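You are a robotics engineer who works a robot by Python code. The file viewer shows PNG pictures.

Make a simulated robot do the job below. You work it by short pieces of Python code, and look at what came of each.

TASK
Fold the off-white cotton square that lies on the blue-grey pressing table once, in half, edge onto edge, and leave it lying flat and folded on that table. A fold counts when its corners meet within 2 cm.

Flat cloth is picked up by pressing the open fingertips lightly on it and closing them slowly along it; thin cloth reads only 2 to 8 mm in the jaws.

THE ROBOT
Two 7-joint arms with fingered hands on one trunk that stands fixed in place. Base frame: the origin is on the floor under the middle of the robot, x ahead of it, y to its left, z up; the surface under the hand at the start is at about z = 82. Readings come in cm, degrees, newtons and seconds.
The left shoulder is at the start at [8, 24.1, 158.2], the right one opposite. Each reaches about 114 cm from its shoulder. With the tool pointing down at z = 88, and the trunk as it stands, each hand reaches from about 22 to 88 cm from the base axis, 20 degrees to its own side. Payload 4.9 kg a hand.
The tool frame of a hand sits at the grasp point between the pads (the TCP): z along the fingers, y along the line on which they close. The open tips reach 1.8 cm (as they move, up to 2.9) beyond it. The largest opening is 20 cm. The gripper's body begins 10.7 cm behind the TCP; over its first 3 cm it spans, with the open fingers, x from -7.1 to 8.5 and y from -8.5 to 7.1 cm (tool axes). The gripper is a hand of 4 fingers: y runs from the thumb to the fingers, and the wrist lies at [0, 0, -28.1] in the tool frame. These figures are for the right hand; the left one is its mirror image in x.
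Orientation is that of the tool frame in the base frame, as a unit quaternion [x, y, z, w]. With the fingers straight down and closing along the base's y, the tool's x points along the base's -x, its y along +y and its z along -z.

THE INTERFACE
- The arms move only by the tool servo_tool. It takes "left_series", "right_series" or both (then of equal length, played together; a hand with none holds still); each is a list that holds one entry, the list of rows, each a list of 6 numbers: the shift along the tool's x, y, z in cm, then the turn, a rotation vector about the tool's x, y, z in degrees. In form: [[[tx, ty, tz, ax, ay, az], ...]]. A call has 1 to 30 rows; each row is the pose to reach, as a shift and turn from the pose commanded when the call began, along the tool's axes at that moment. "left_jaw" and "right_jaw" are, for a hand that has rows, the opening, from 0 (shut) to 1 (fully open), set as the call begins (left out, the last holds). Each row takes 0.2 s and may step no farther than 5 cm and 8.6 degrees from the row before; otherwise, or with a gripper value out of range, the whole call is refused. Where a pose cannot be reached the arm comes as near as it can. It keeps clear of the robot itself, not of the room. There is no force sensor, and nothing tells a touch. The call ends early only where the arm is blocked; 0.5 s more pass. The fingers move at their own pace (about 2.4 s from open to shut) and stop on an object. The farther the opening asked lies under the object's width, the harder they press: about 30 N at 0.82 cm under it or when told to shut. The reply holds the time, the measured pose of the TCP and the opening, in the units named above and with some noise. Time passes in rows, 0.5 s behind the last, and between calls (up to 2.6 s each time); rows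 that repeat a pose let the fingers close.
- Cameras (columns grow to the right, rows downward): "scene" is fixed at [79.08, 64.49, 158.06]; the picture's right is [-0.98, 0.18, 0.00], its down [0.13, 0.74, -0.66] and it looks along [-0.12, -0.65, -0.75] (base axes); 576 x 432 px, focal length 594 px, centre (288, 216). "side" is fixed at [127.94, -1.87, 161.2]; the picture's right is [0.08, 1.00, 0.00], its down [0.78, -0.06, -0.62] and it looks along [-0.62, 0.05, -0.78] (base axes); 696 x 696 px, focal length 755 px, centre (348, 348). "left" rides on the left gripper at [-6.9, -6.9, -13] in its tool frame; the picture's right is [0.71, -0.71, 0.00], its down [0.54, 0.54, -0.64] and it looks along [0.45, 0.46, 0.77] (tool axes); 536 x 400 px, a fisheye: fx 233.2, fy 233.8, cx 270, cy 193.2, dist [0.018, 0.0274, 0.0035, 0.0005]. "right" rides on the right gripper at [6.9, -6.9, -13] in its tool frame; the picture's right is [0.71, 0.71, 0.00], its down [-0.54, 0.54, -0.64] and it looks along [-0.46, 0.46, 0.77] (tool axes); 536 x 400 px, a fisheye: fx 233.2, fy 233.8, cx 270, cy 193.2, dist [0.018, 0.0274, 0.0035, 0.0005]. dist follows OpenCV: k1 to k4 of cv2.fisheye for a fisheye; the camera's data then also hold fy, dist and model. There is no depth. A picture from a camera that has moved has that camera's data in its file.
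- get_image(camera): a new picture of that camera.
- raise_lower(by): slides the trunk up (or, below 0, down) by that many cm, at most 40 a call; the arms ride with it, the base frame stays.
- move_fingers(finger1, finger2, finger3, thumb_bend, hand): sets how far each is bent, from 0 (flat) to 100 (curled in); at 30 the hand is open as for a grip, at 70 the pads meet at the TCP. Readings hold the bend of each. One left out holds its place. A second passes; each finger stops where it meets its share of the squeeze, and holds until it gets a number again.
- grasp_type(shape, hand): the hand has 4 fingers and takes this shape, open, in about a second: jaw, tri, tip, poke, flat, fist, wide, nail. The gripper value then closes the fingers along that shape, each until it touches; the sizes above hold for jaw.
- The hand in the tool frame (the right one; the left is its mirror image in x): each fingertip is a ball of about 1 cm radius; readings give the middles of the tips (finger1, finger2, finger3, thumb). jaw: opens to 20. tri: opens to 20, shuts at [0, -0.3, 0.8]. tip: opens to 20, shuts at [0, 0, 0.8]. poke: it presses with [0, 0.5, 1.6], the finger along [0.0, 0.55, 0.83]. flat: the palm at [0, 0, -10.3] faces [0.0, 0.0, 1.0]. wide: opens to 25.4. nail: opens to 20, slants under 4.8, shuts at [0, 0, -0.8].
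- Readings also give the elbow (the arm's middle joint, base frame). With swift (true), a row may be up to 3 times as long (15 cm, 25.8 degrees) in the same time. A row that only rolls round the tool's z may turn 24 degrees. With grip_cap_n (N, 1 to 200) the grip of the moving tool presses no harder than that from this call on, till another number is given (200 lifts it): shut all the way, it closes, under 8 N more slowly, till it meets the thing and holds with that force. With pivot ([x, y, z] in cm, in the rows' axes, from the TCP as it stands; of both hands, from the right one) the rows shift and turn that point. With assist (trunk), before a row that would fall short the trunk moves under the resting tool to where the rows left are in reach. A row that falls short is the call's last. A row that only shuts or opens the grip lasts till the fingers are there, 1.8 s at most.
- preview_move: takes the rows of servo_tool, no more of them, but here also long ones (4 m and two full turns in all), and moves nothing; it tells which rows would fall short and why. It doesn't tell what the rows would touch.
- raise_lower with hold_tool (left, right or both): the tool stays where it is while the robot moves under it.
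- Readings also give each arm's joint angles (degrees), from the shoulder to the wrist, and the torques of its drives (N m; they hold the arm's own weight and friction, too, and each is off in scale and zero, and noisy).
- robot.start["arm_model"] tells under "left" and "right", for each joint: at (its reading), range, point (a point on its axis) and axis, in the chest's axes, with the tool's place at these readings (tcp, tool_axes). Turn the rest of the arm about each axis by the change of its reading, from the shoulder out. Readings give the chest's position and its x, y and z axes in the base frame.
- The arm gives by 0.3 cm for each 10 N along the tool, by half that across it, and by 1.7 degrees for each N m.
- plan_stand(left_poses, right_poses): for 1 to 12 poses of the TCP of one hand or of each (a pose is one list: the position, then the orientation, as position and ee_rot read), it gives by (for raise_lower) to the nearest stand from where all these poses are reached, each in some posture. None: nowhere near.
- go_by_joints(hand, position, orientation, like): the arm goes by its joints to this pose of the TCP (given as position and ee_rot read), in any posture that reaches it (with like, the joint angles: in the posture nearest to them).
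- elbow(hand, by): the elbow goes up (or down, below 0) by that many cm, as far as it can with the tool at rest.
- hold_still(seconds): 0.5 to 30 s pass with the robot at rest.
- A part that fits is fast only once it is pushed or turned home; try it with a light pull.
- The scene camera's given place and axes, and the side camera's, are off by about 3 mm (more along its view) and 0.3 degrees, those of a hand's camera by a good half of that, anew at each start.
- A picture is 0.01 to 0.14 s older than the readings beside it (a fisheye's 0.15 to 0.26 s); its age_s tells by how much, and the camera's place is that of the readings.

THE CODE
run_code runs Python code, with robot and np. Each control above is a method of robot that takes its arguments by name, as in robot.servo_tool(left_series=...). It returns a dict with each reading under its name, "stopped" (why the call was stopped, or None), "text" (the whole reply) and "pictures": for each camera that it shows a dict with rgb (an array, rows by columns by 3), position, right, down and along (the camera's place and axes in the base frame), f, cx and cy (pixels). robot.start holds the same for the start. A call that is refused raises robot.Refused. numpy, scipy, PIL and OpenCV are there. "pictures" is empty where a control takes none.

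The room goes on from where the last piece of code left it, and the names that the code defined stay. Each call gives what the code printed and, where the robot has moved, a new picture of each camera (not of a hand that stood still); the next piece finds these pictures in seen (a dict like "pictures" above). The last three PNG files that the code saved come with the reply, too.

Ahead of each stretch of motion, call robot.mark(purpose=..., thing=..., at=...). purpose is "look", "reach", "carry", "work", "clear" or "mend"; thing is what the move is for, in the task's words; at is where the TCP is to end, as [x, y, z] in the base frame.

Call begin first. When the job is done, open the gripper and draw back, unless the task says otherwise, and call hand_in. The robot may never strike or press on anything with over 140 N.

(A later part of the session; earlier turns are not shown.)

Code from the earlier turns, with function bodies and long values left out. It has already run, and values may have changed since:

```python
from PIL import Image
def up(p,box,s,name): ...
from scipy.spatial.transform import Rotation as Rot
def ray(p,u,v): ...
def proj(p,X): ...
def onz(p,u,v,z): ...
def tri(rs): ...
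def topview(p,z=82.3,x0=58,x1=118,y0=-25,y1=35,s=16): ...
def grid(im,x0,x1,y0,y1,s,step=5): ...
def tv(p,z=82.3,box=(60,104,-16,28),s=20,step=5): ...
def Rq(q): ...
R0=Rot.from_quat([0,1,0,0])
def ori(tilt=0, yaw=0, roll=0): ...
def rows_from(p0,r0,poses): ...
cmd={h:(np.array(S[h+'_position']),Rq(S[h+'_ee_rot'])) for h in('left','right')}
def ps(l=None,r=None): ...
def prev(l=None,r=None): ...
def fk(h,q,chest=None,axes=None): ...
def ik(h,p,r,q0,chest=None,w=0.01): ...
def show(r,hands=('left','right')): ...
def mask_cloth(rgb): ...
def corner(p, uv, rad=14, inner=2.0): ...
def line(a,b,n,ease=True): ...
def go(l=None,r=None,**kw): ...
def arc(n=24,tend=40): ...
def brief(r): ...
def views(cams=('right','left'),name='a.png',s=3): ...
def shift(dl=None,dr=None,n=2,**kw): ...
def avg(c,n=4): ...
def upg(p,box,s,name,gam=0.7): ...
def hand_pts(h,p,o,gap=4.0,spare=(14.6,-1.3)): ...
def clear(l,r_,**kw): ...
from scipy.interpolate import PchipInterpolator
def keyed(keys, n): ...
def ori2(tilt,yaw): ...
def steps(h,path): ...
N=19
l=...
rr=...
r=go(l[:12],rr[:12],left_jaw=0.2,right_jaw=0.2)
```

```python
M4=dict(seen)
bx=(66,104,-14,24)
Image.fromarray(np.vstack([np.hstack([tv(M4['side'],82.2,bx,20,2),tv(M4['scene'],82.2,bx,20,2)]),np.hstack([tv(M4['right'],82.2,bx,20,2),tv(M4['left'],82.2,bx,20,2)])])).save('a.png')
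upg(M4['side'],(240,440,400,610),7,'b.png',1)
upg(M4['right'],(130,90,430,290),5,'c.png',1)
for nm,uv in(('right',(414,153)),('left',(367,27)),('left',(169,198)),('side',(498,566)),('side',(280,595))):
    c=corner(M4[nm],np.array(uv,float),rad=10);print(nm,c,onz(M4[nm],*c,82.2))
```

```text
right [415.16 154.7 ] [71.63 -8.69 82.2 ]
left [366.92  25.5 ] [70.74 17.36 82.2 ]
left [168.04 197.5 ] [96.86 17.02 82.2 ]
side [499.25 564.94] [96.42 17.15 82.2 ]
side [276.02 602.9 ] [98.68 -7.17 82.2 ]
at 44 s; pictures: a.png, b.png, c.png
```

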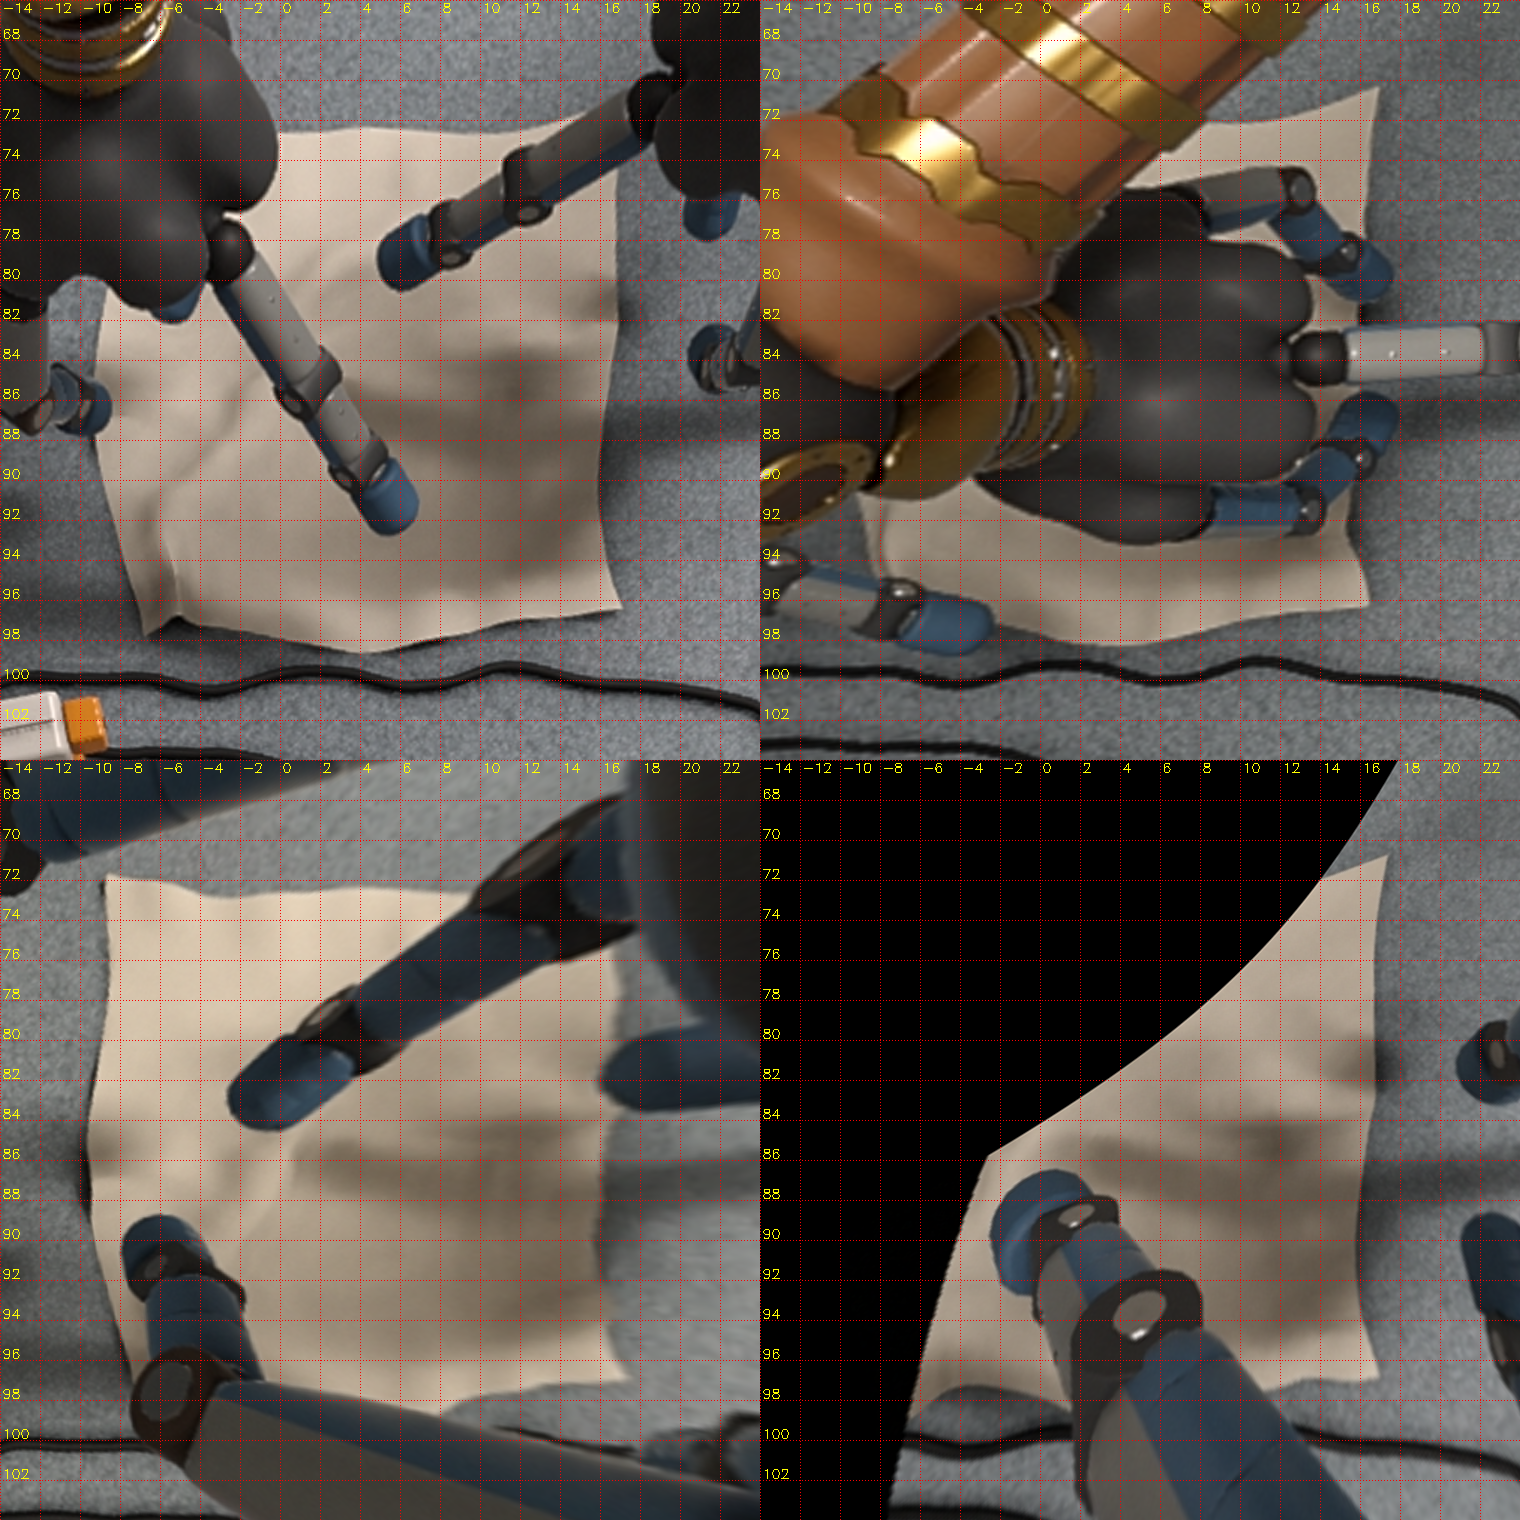

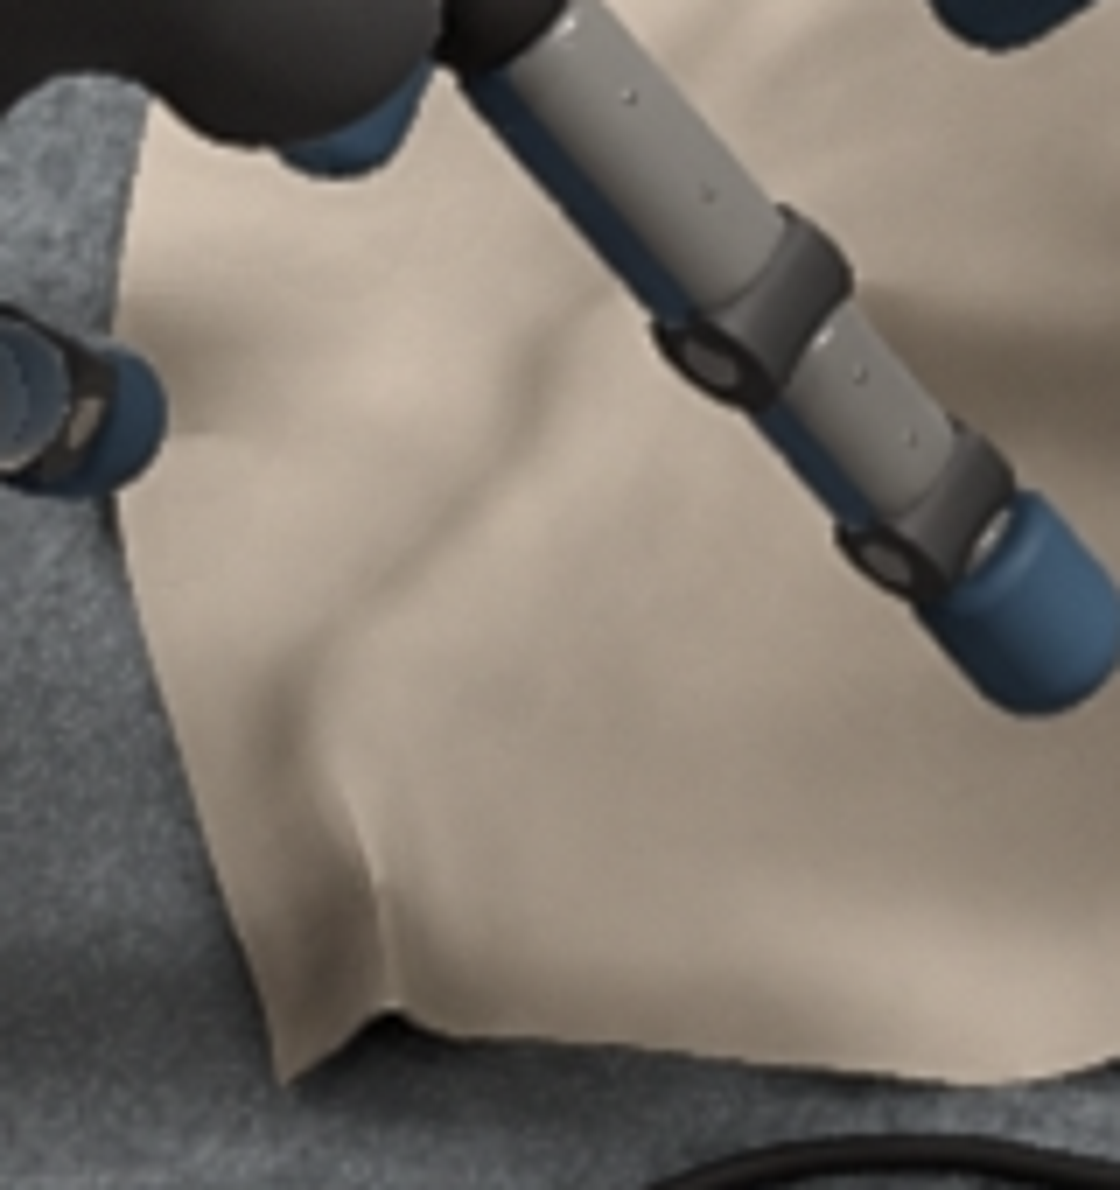

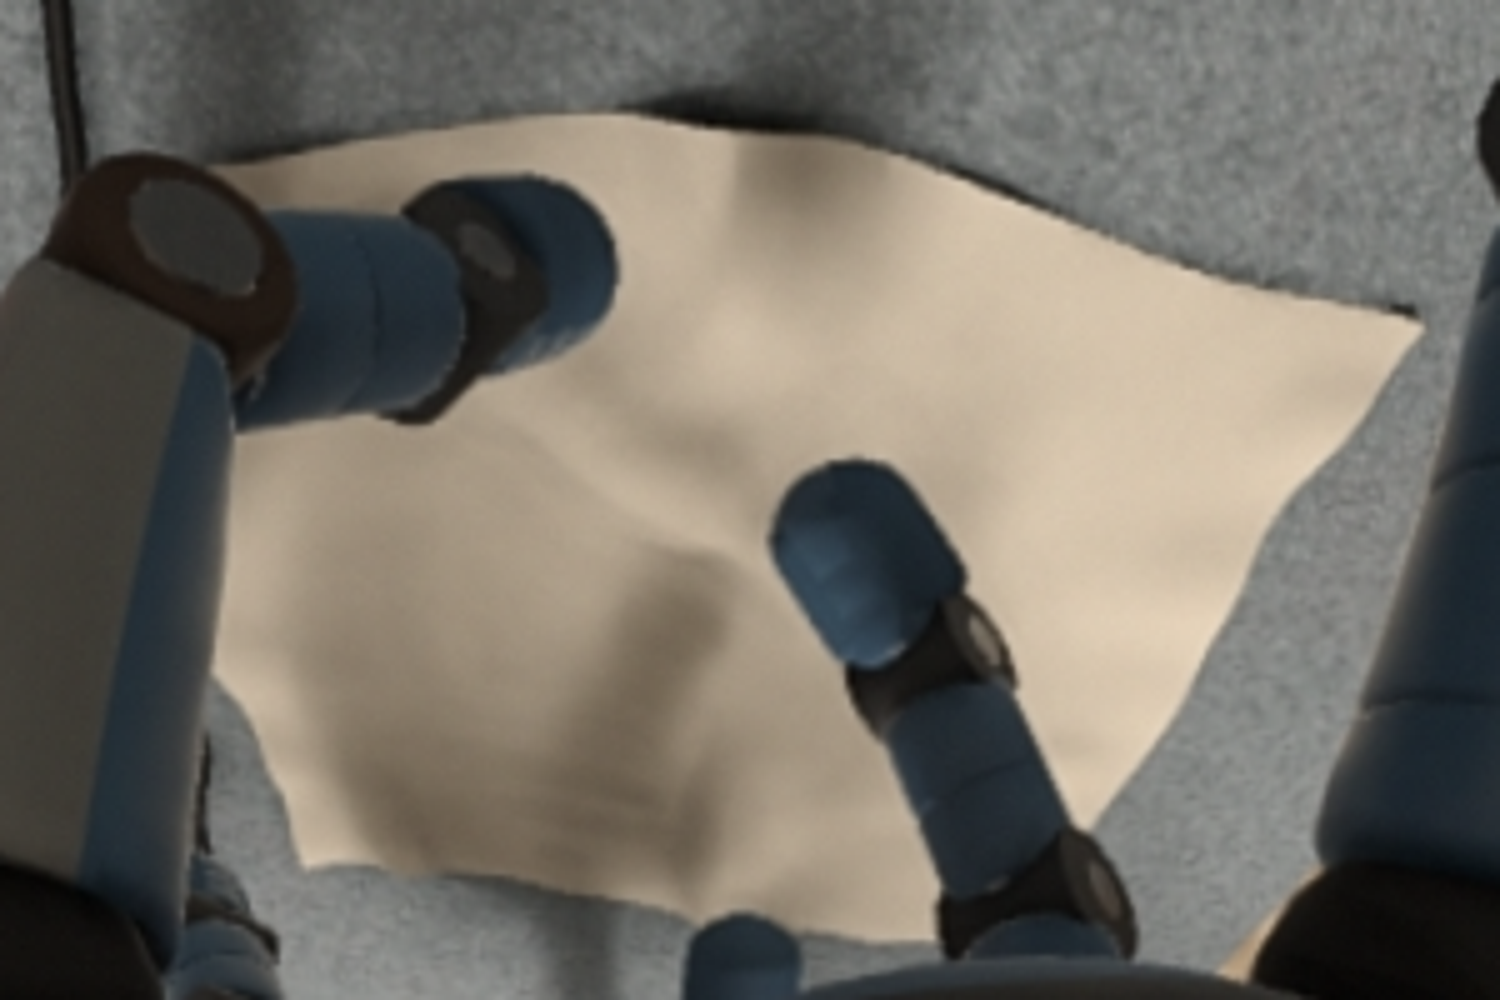

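```python
def yawof(o):
    v=o.apply([0,1,0]);return np.degrees(np.arctan2(-v[0],v[1]))
pl,ol=cmd['left'];pr_,or_=cmd['right']
print(pl,yawof(ol),pr_,yawof(or_))
l=keyed([(0,*pl,0.4,yawof(ol)),(2,83.3,19,88.3,0,-96),(7,83.7,15.2,86.2,0,-96),(10,83.75,14.8,84.9,0,-96)],10)
rr=keyed([(0,*pr_,3,54),(4,85.4,-7.7,88,0.8,74),(7,84.85,-7.7,86.2,0,83),(10,84.85,-7.7,84.7,0,84)],10)
print(clear(l,rr).T,steps('left',l),steps('right',rr))
txt=prev(l,rr);print(txt)
assert txt.startswith('every') and clear(l,rr)[:,0].min()>1
r=go(l,rr);show(r);views()
```

```text
[83.31 20.05 88.77] -88.01978164913493 [87.  -7.3 89. ] 53.962627112297035
[[ 7.21  7.07  5.56  4.18  2.92  1.79  1.24  1.09  1.    0.97]
 [86.61 86.35 86.01 85.61 85.16 84.7  84.25 83.82 83.39 82.95]
 [86.83 86.62 86.34 86.01 85.52 84.87 84.25 83.72 83.22 82.75]] (np.float64(1.0372814868187545), np.float64(5.27843833442506)) (np.float64(0.6977772985368161), np.float64(5.924387193491245))
every row is in reach
left fingertips at the last pose, as now bent (base frame): [[82.4, 0.2, 86.0], [86.9, 14.4, 83.9], [85.5, 29.3, 86.0], [81.0, 15.1, 83.9]]
right fingertips at the last pose, as now bent (base frame): [[83.3, -22.2, 86.2], [81.8, -7.4, 84.1], [86.3, 6.8, 86.2], [87.8, -8.0, 84.1]]
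Traceback (most recent call last):
  File "code29", line 10, in <module>
    assert txt.startswith('every') and clear(l,rr)[:,0].min()>1
           ^^^^^^^^^^^^^^^^^^^^^^^^^^^^^^^^^^^^^^^^^^^^^^^^^^^^
AssertionError
at 44 s; pictures: scene, side
```

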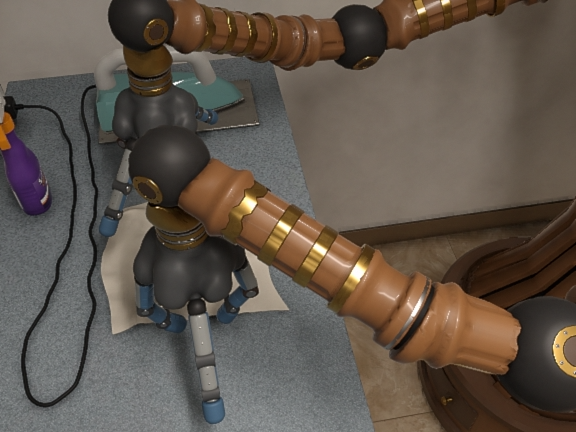

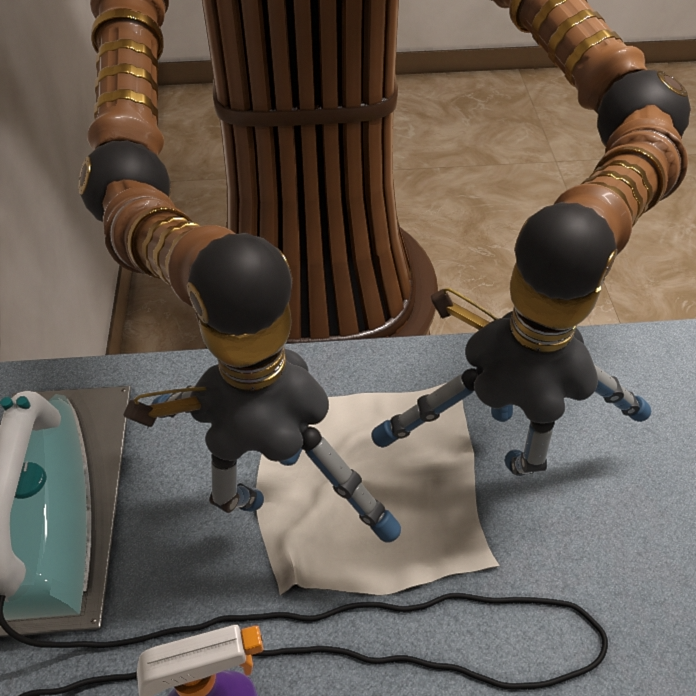

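```python
YL,YR=-97,83
l=keyed([(0,*pl,0.4,yawof(ol)),(2,83.3,19,88.3,0,YL),(6,83.7,15.2,86.0,0,YL),(8,83.75,14.8,84.9,0,YL)],8)
rr=keyed([(0,*pr_,3,54),(4,85.2,-7.7,87.4,0.5,76),(6,84.85,-7.7,86.0,0,82),(8,84.85,-7.7,84.7,0,YR)],8)
print(clear(l,rr).T,steps('left',l),steps('right',rr))
txt=prev(l,rr);print(txt)
assert txt.startswith('every') and clear(l,rr)[:,0].min()>1
r=go(l,rr);show(r);views()
```

```text
[[ 7.28  6.8   5.14  3.66  2.38  1.63  1.44  1.37]
 [86.63 86.35 85.92 85.32 84.66 84.05 83.5  82.95]
 [86.69 86.34 85.91 85.42 84.78 84.05 83.39 82.75]] (np.float64(1.3179166722344258), np.float64(5.992008448244623)) (np.float64(0.7461737423644808), np.float64(6.81317866693872))
every row is in reach
left fingertips at the last pose, as now bent (base frame): [[82.2, 0.3, 86.0], [86.9, 14.4, 83.9], [85.7, 29.3, 86.0], [81.1, 15.1, 83.9]]
right fingertips at the last pose, as now bent (base frame): [[83.0, -22.2, 86.2], [81.8, -7.3, 84.1], [86.6, 6.8, 86.2], [87.8, -8.1, 84.1]]
left err [-0.06 -0.17 -0.24] rot [ 0.08 -0.09  0.11]
right err [0.03 0.1  0.23] rot [-0.07  0.25  0.11]
t 47.0 stopped None chest [0.7, 0.09, 114.44]
left [83.69 14.63 84.66] z [0.001, 0.001, -1.0] gap 3.9 bend [0.0, 62.0, 0.0, 62.0]
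   tips [[-14.62, -0.03, -1.33], [-0.04, 3.06, 0.81], [14.62, 0.0, -1.31], [0.01, -2.87, 0.79]]
   q [23.7, 77.3, -71.3, 68.6, 70.7, -101.9, 33.7] tau [0.26, 27.26, 16.12, 5.73, 0.01, -0.05, -0.04]
right [84.88 -7.6  84.93] z [-0.004, -0.001, -1.0] gap 4.09 bend [0.0, 62.0, 0.0, 62.0]
   tips [[14.61, -0.01, -1.31], [-0.03, 3.0, 0.81], [-14.59, -0.04, -1.38], [-0.02, -2.99, 0.76]]
   q [10.9, 70.3, -52.7, 61.6, 52.8, -109.8, -135.8] tau [-0.03, 42.32, 7.71, 8.82, -0.26, 0.04, 0.11]
at 47 s; pictures: scene, right, left, side, a.png
```

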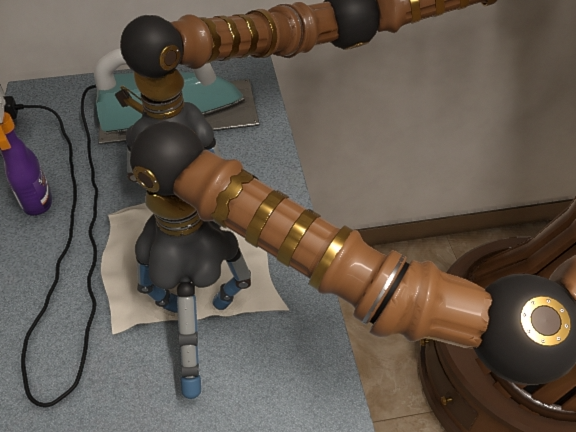

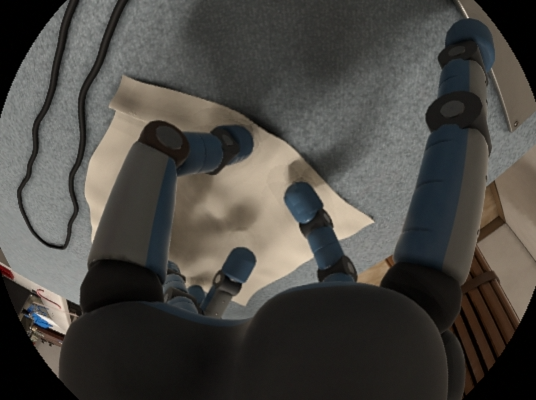

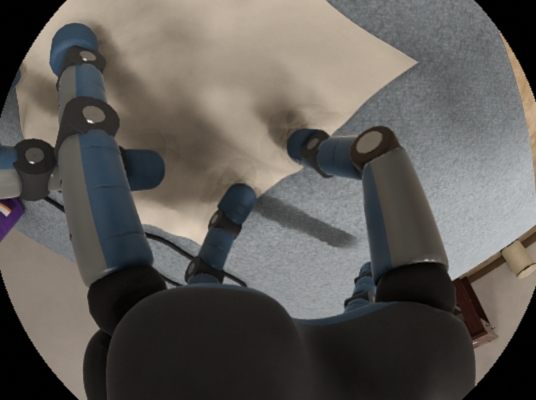

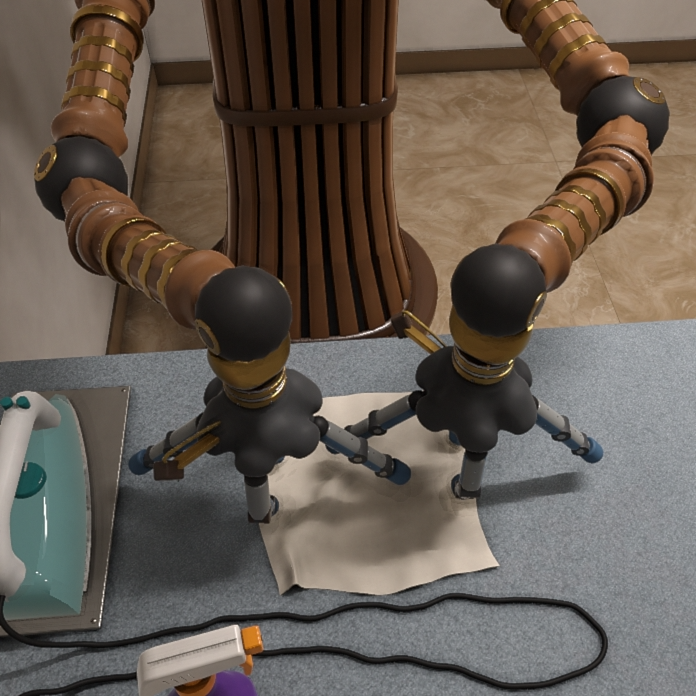

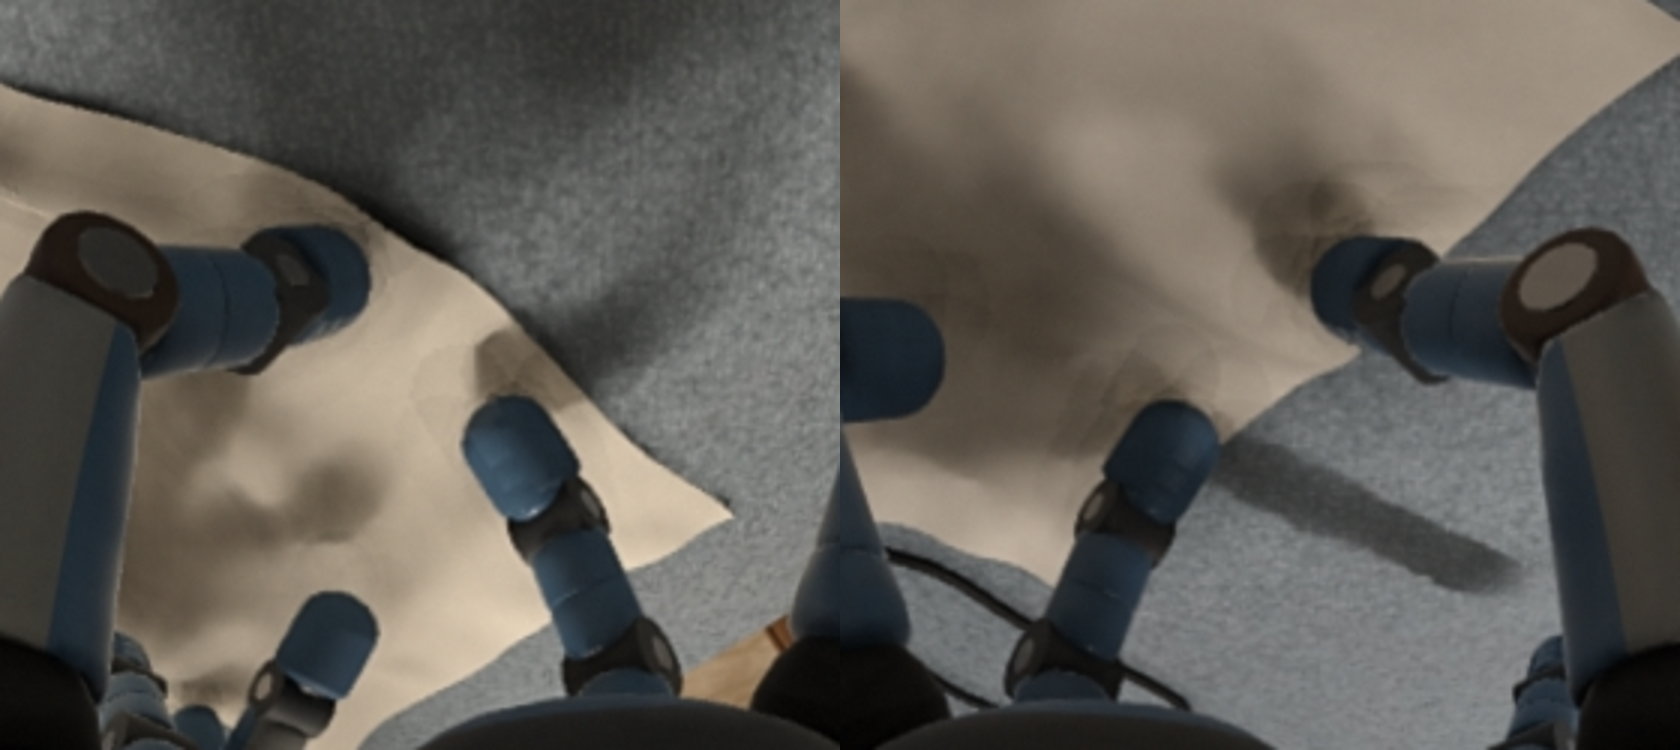

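```python
for nm,uv in(('right',(374,222)),('right',(124,74)),('left',(417,63))):
    c=corner(seen[nm],np.array(uv,float),rad=8);print(nm,c,onz(seen[nm],*c,82.2),onz(seen[nm],*uv,82.2))
r=shift([0,0.1,-0.97],[0,-0.05,-1.22],n=4)
brief(r)
```

```text
right [374.39 221.68] [71.73 -8.67 82.2 ] [71.73 -8.61 82.2 ]
right [122.73  74.79] [97.99 -7.16 82.2 ] [97.91 -7.27 82.2 ]
left [417.77  61.72] [70.82 17.42 82.2 ] [70.93 17.45 82.2 ]
left err [ 0.07 -0.17  0.14] rot [ 0.08 -0.09  0.03]
right err [-0.08  0.21  0.41] rot [-0.01 -0.16  0.03]
left [83.82, 14.73, 84.07] gap 3.99 tips [[3.06, 0.81], [-2.87, 0.79]] near [14.62, 0.0, -1.31] tau [0.67, 24.36, 13.36, 4.27, -0.15, -0.06, 0.01]
right [84.77, -7.54, 83.89] gap 4.12 tips [[3.0, 0.81], [-2.83, 0.77]] near [14.61, -0.01, -1.31] tau [0.59, 37.45, 5.65, 6.61, -0.52, -0.55, 0.27]
stopped None t 48.1 [0.65, 0.07, 114.5]
at 48 s; pictures: scene, right, left, side
```

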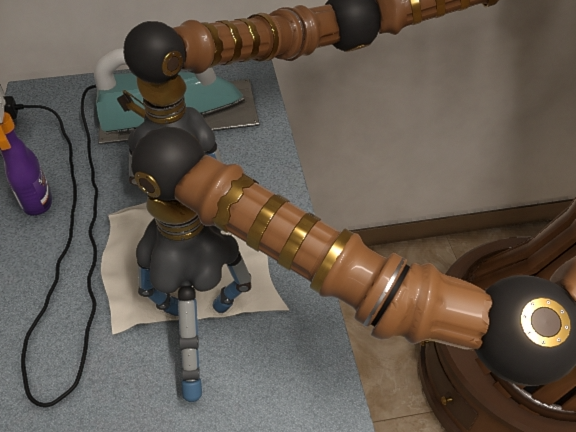

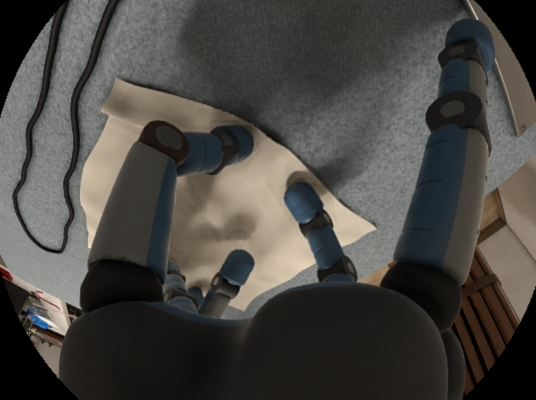

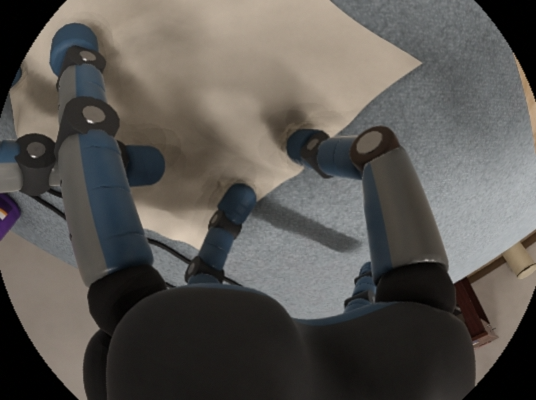

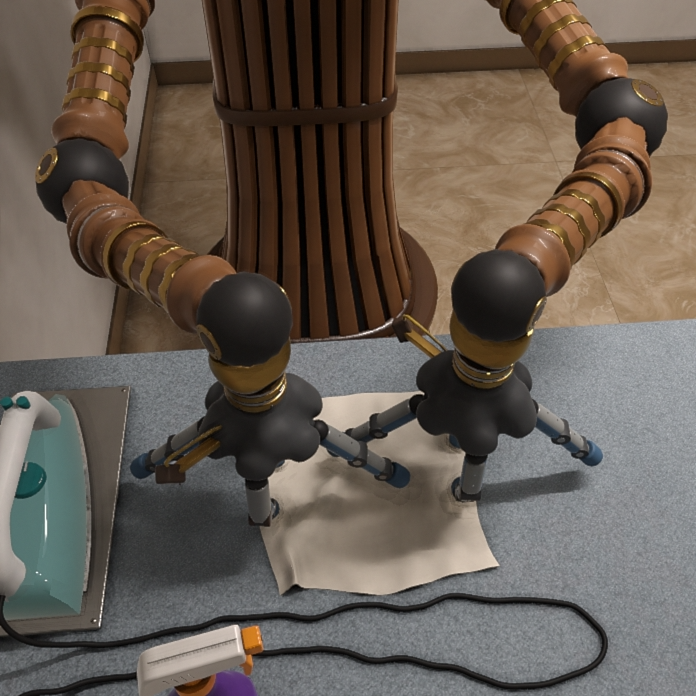

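```python
r=shift([0,0,-0.05],[0,0,-0.03],n=8,left_jaw=0.0,right_jaw=0.0,grip_cap_n=6)
brief(r);print(r['left_bend'],r['right_bend']);views()
```

```text
left err [ 0.21 -0.03  0.03] rot [0.09 0.08 0.03]
right err [0.07 0.1  0.34] rot [-0.08  0.09 -0.06]
left [83.96, 14.87, 83.91] gap 0.57 tips [[0.95, 0.82], [-1.78, 0.91]] near [14.62, 0.0, -1.31] tau [-0.77, 24.12, 12.57, 4.14, -0.12, 0.25, -0.05]
right [84.92, -7.65, 83.79] gap 2.44 tips [[1.34, 0.36], [-1.71, 0.48]] near [12.5, 0.05, 0.17] tau [0.73, 38.94, 6.76, 8.16, 0.02, -0.34, 0.19]
stopped None t 50.2 [0.66, 0.08, 114.49]
[0.0, 70.0, 0.0, 67.0] [20.0, 70.0, 21.0, 65.0]
at 50 s; pictures: scene, right, left, side, a.png
```

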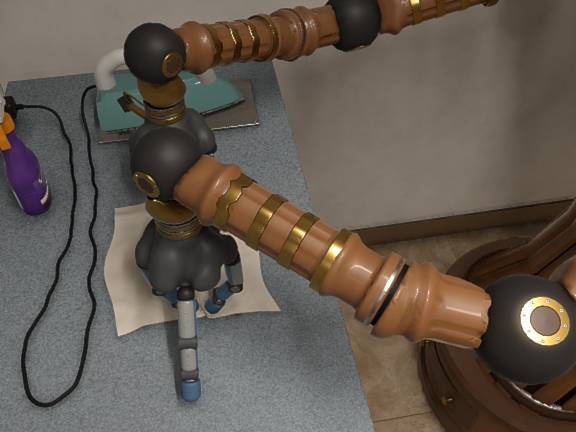

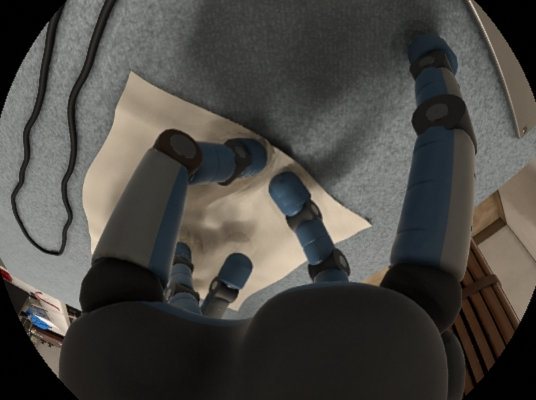

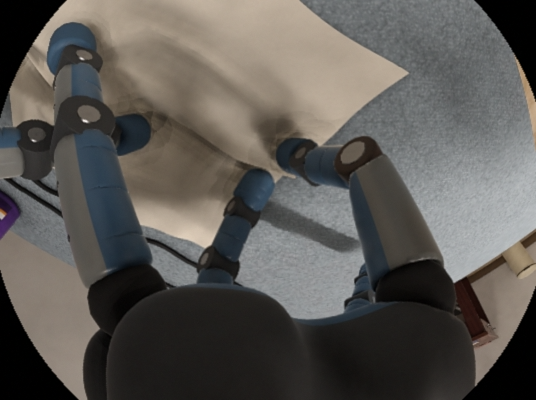

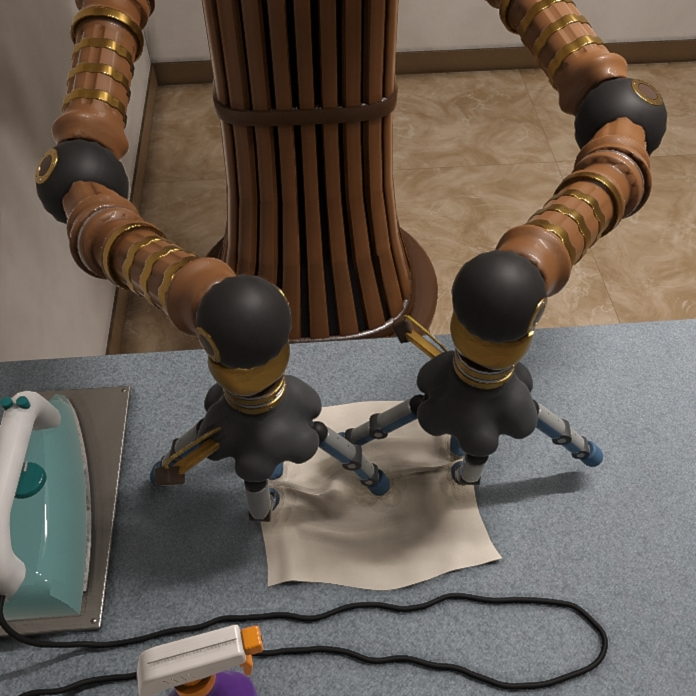

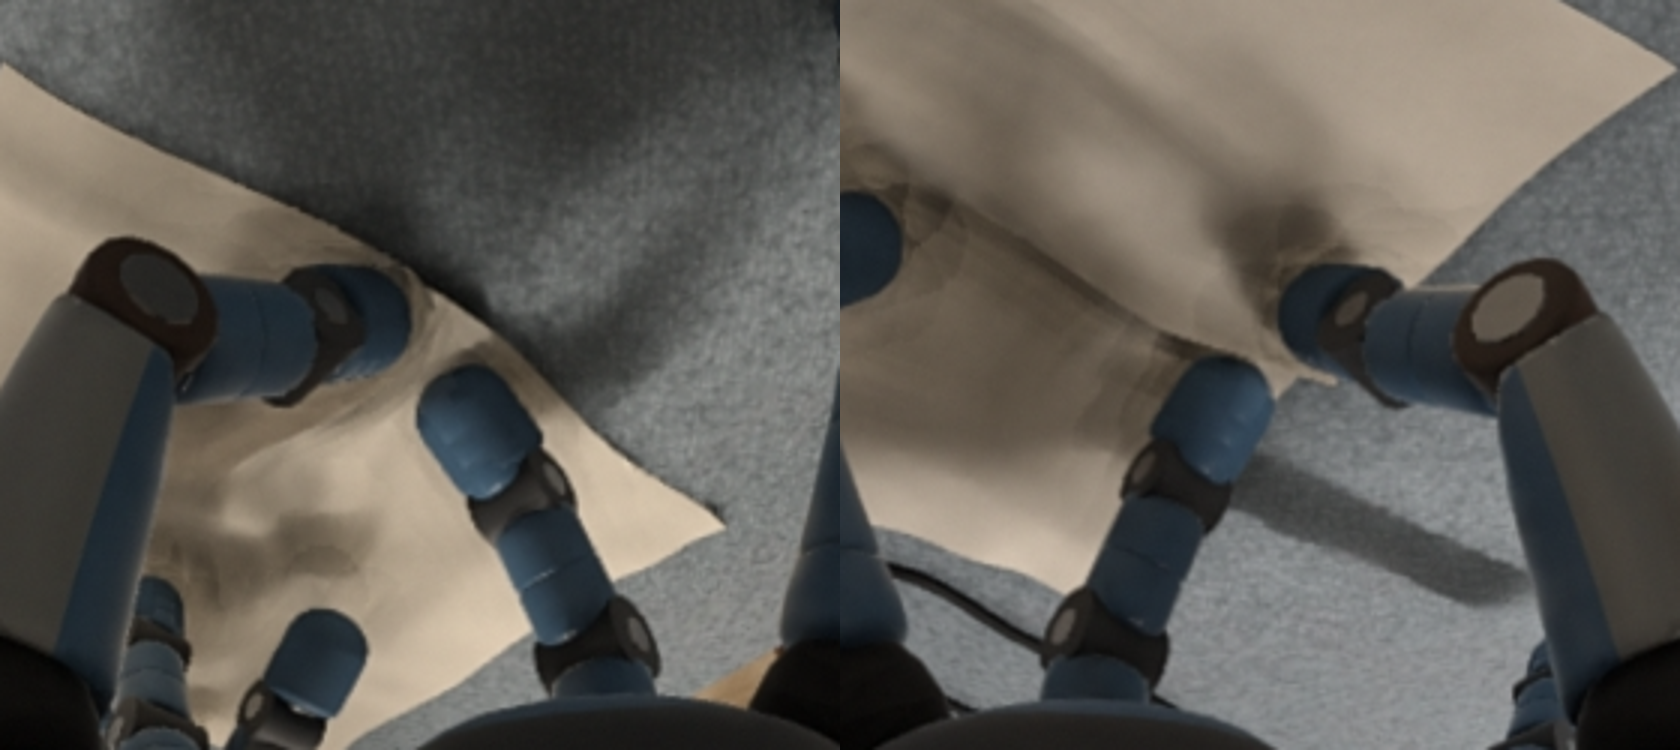

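```python
r=robot.hold_still(seconds=1.0)
brief(r);print(r['left_bend'],r['right_bend'],r['left_fingertips'],r['right_fingertips']);views()
```

```text
left [84.08, 14.87, 84.03] gap 0.1 tips [[0.44, 0.79], [-1.34, 0.83]] near [12.91, -0.01, -0.02] tau [0.3, 23.63, 12.43, 4.49, 0.46, -0.46, -0.02]
right [84.96, -7.68, 83.82] gap 2.0 tips [[1.12, 0.38], [-1.5, 0.56]] near [11.58, -0.01, 0.61] tau [0.17, 38.04, 5.96, 7.88, -0.04, -0.51, 0.2]
stopped None t 51.3 [0.7, 0.06, 114.48]
[17.0, 71.0, 17.0, 68.0] [26.0, 71.0, 26.0, 66.0] [[-12.81, -0.01, 0.04], [0.03, 0.44, 0.79], [12.91, -0.01, -0.02], [0.07, -1.34, 0.83]] [[11.58, -0.01, 0.61], [0.01, 1.12, 0.38], [-11.54, 0.0, 0.65], [0.02, -1.5, 0.56]]
at 51 s; pictures: scene, side, a.png
```

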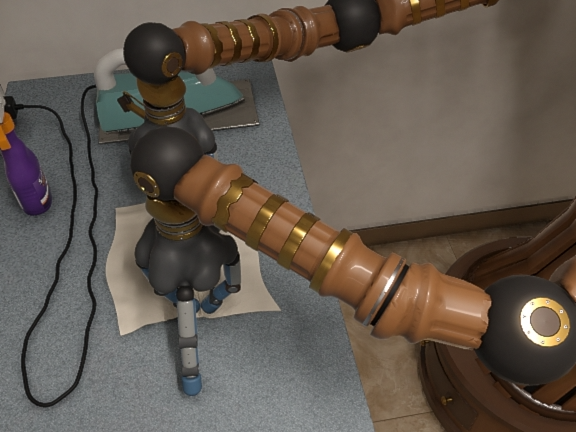

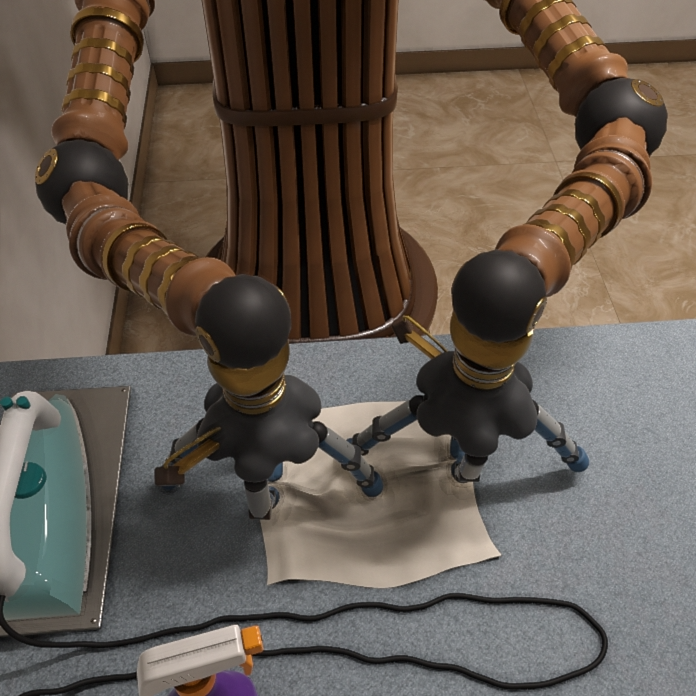

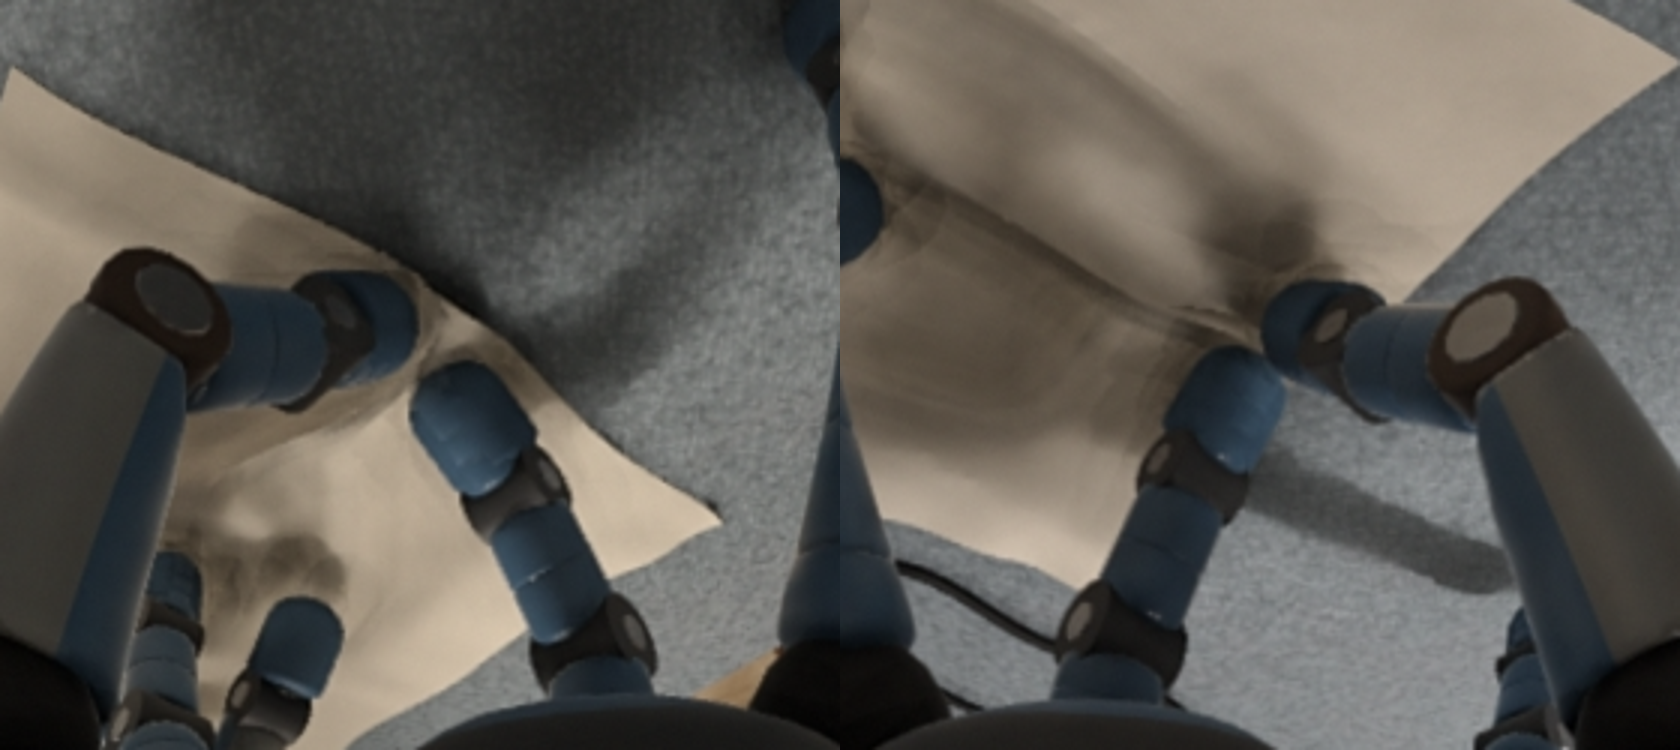

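```python
pr=robot.get_image(camera='right')['pictures']['right'];pl_=robot.get_image(camera='left')['pictures']['left']
for p,nm,uv in((pr,'A',(371,224)),(pr,'D',(133,73)),(pl_,'B',(410,71)),(seen['side'],'C',(500,557)),(seen['side'],'D',(268,583))):
    c=corner(p,np.array(uv,float),rad=8);print(nm,c,onz(p,*c,82.2),onz(p,*uv,82.2))
upg(pr,(200,100,360,240),8,'a.png',0.8)
upg(pl_,(190,100,350,240),8,'b.png',0.8)
upg(seen['side'],(240,430,520,600),5,'c.png',0.9)
```

```text
A [370.93 223.98] [72.99 -8.83 82.2 ] [72.98 -8.83 82.2 ]
D [133.44  71.79] [96.66 -8.43 82.2 ] [96.66 -8.34 82.2 ]
B [409.98  70.25] [72.11 17.24 82.2 ] [72.14 17.28 82.2 ]
C [501.52 554.54] [95.26 17.64 82.2 ] [95.53 17.41 82.2 ]
D [266.37 584.68] [96.63 -8.16 82.2 ] [96.45 -7.99 82.2 ]
at 51 s; pictures: a.png, b.png, c.png
```

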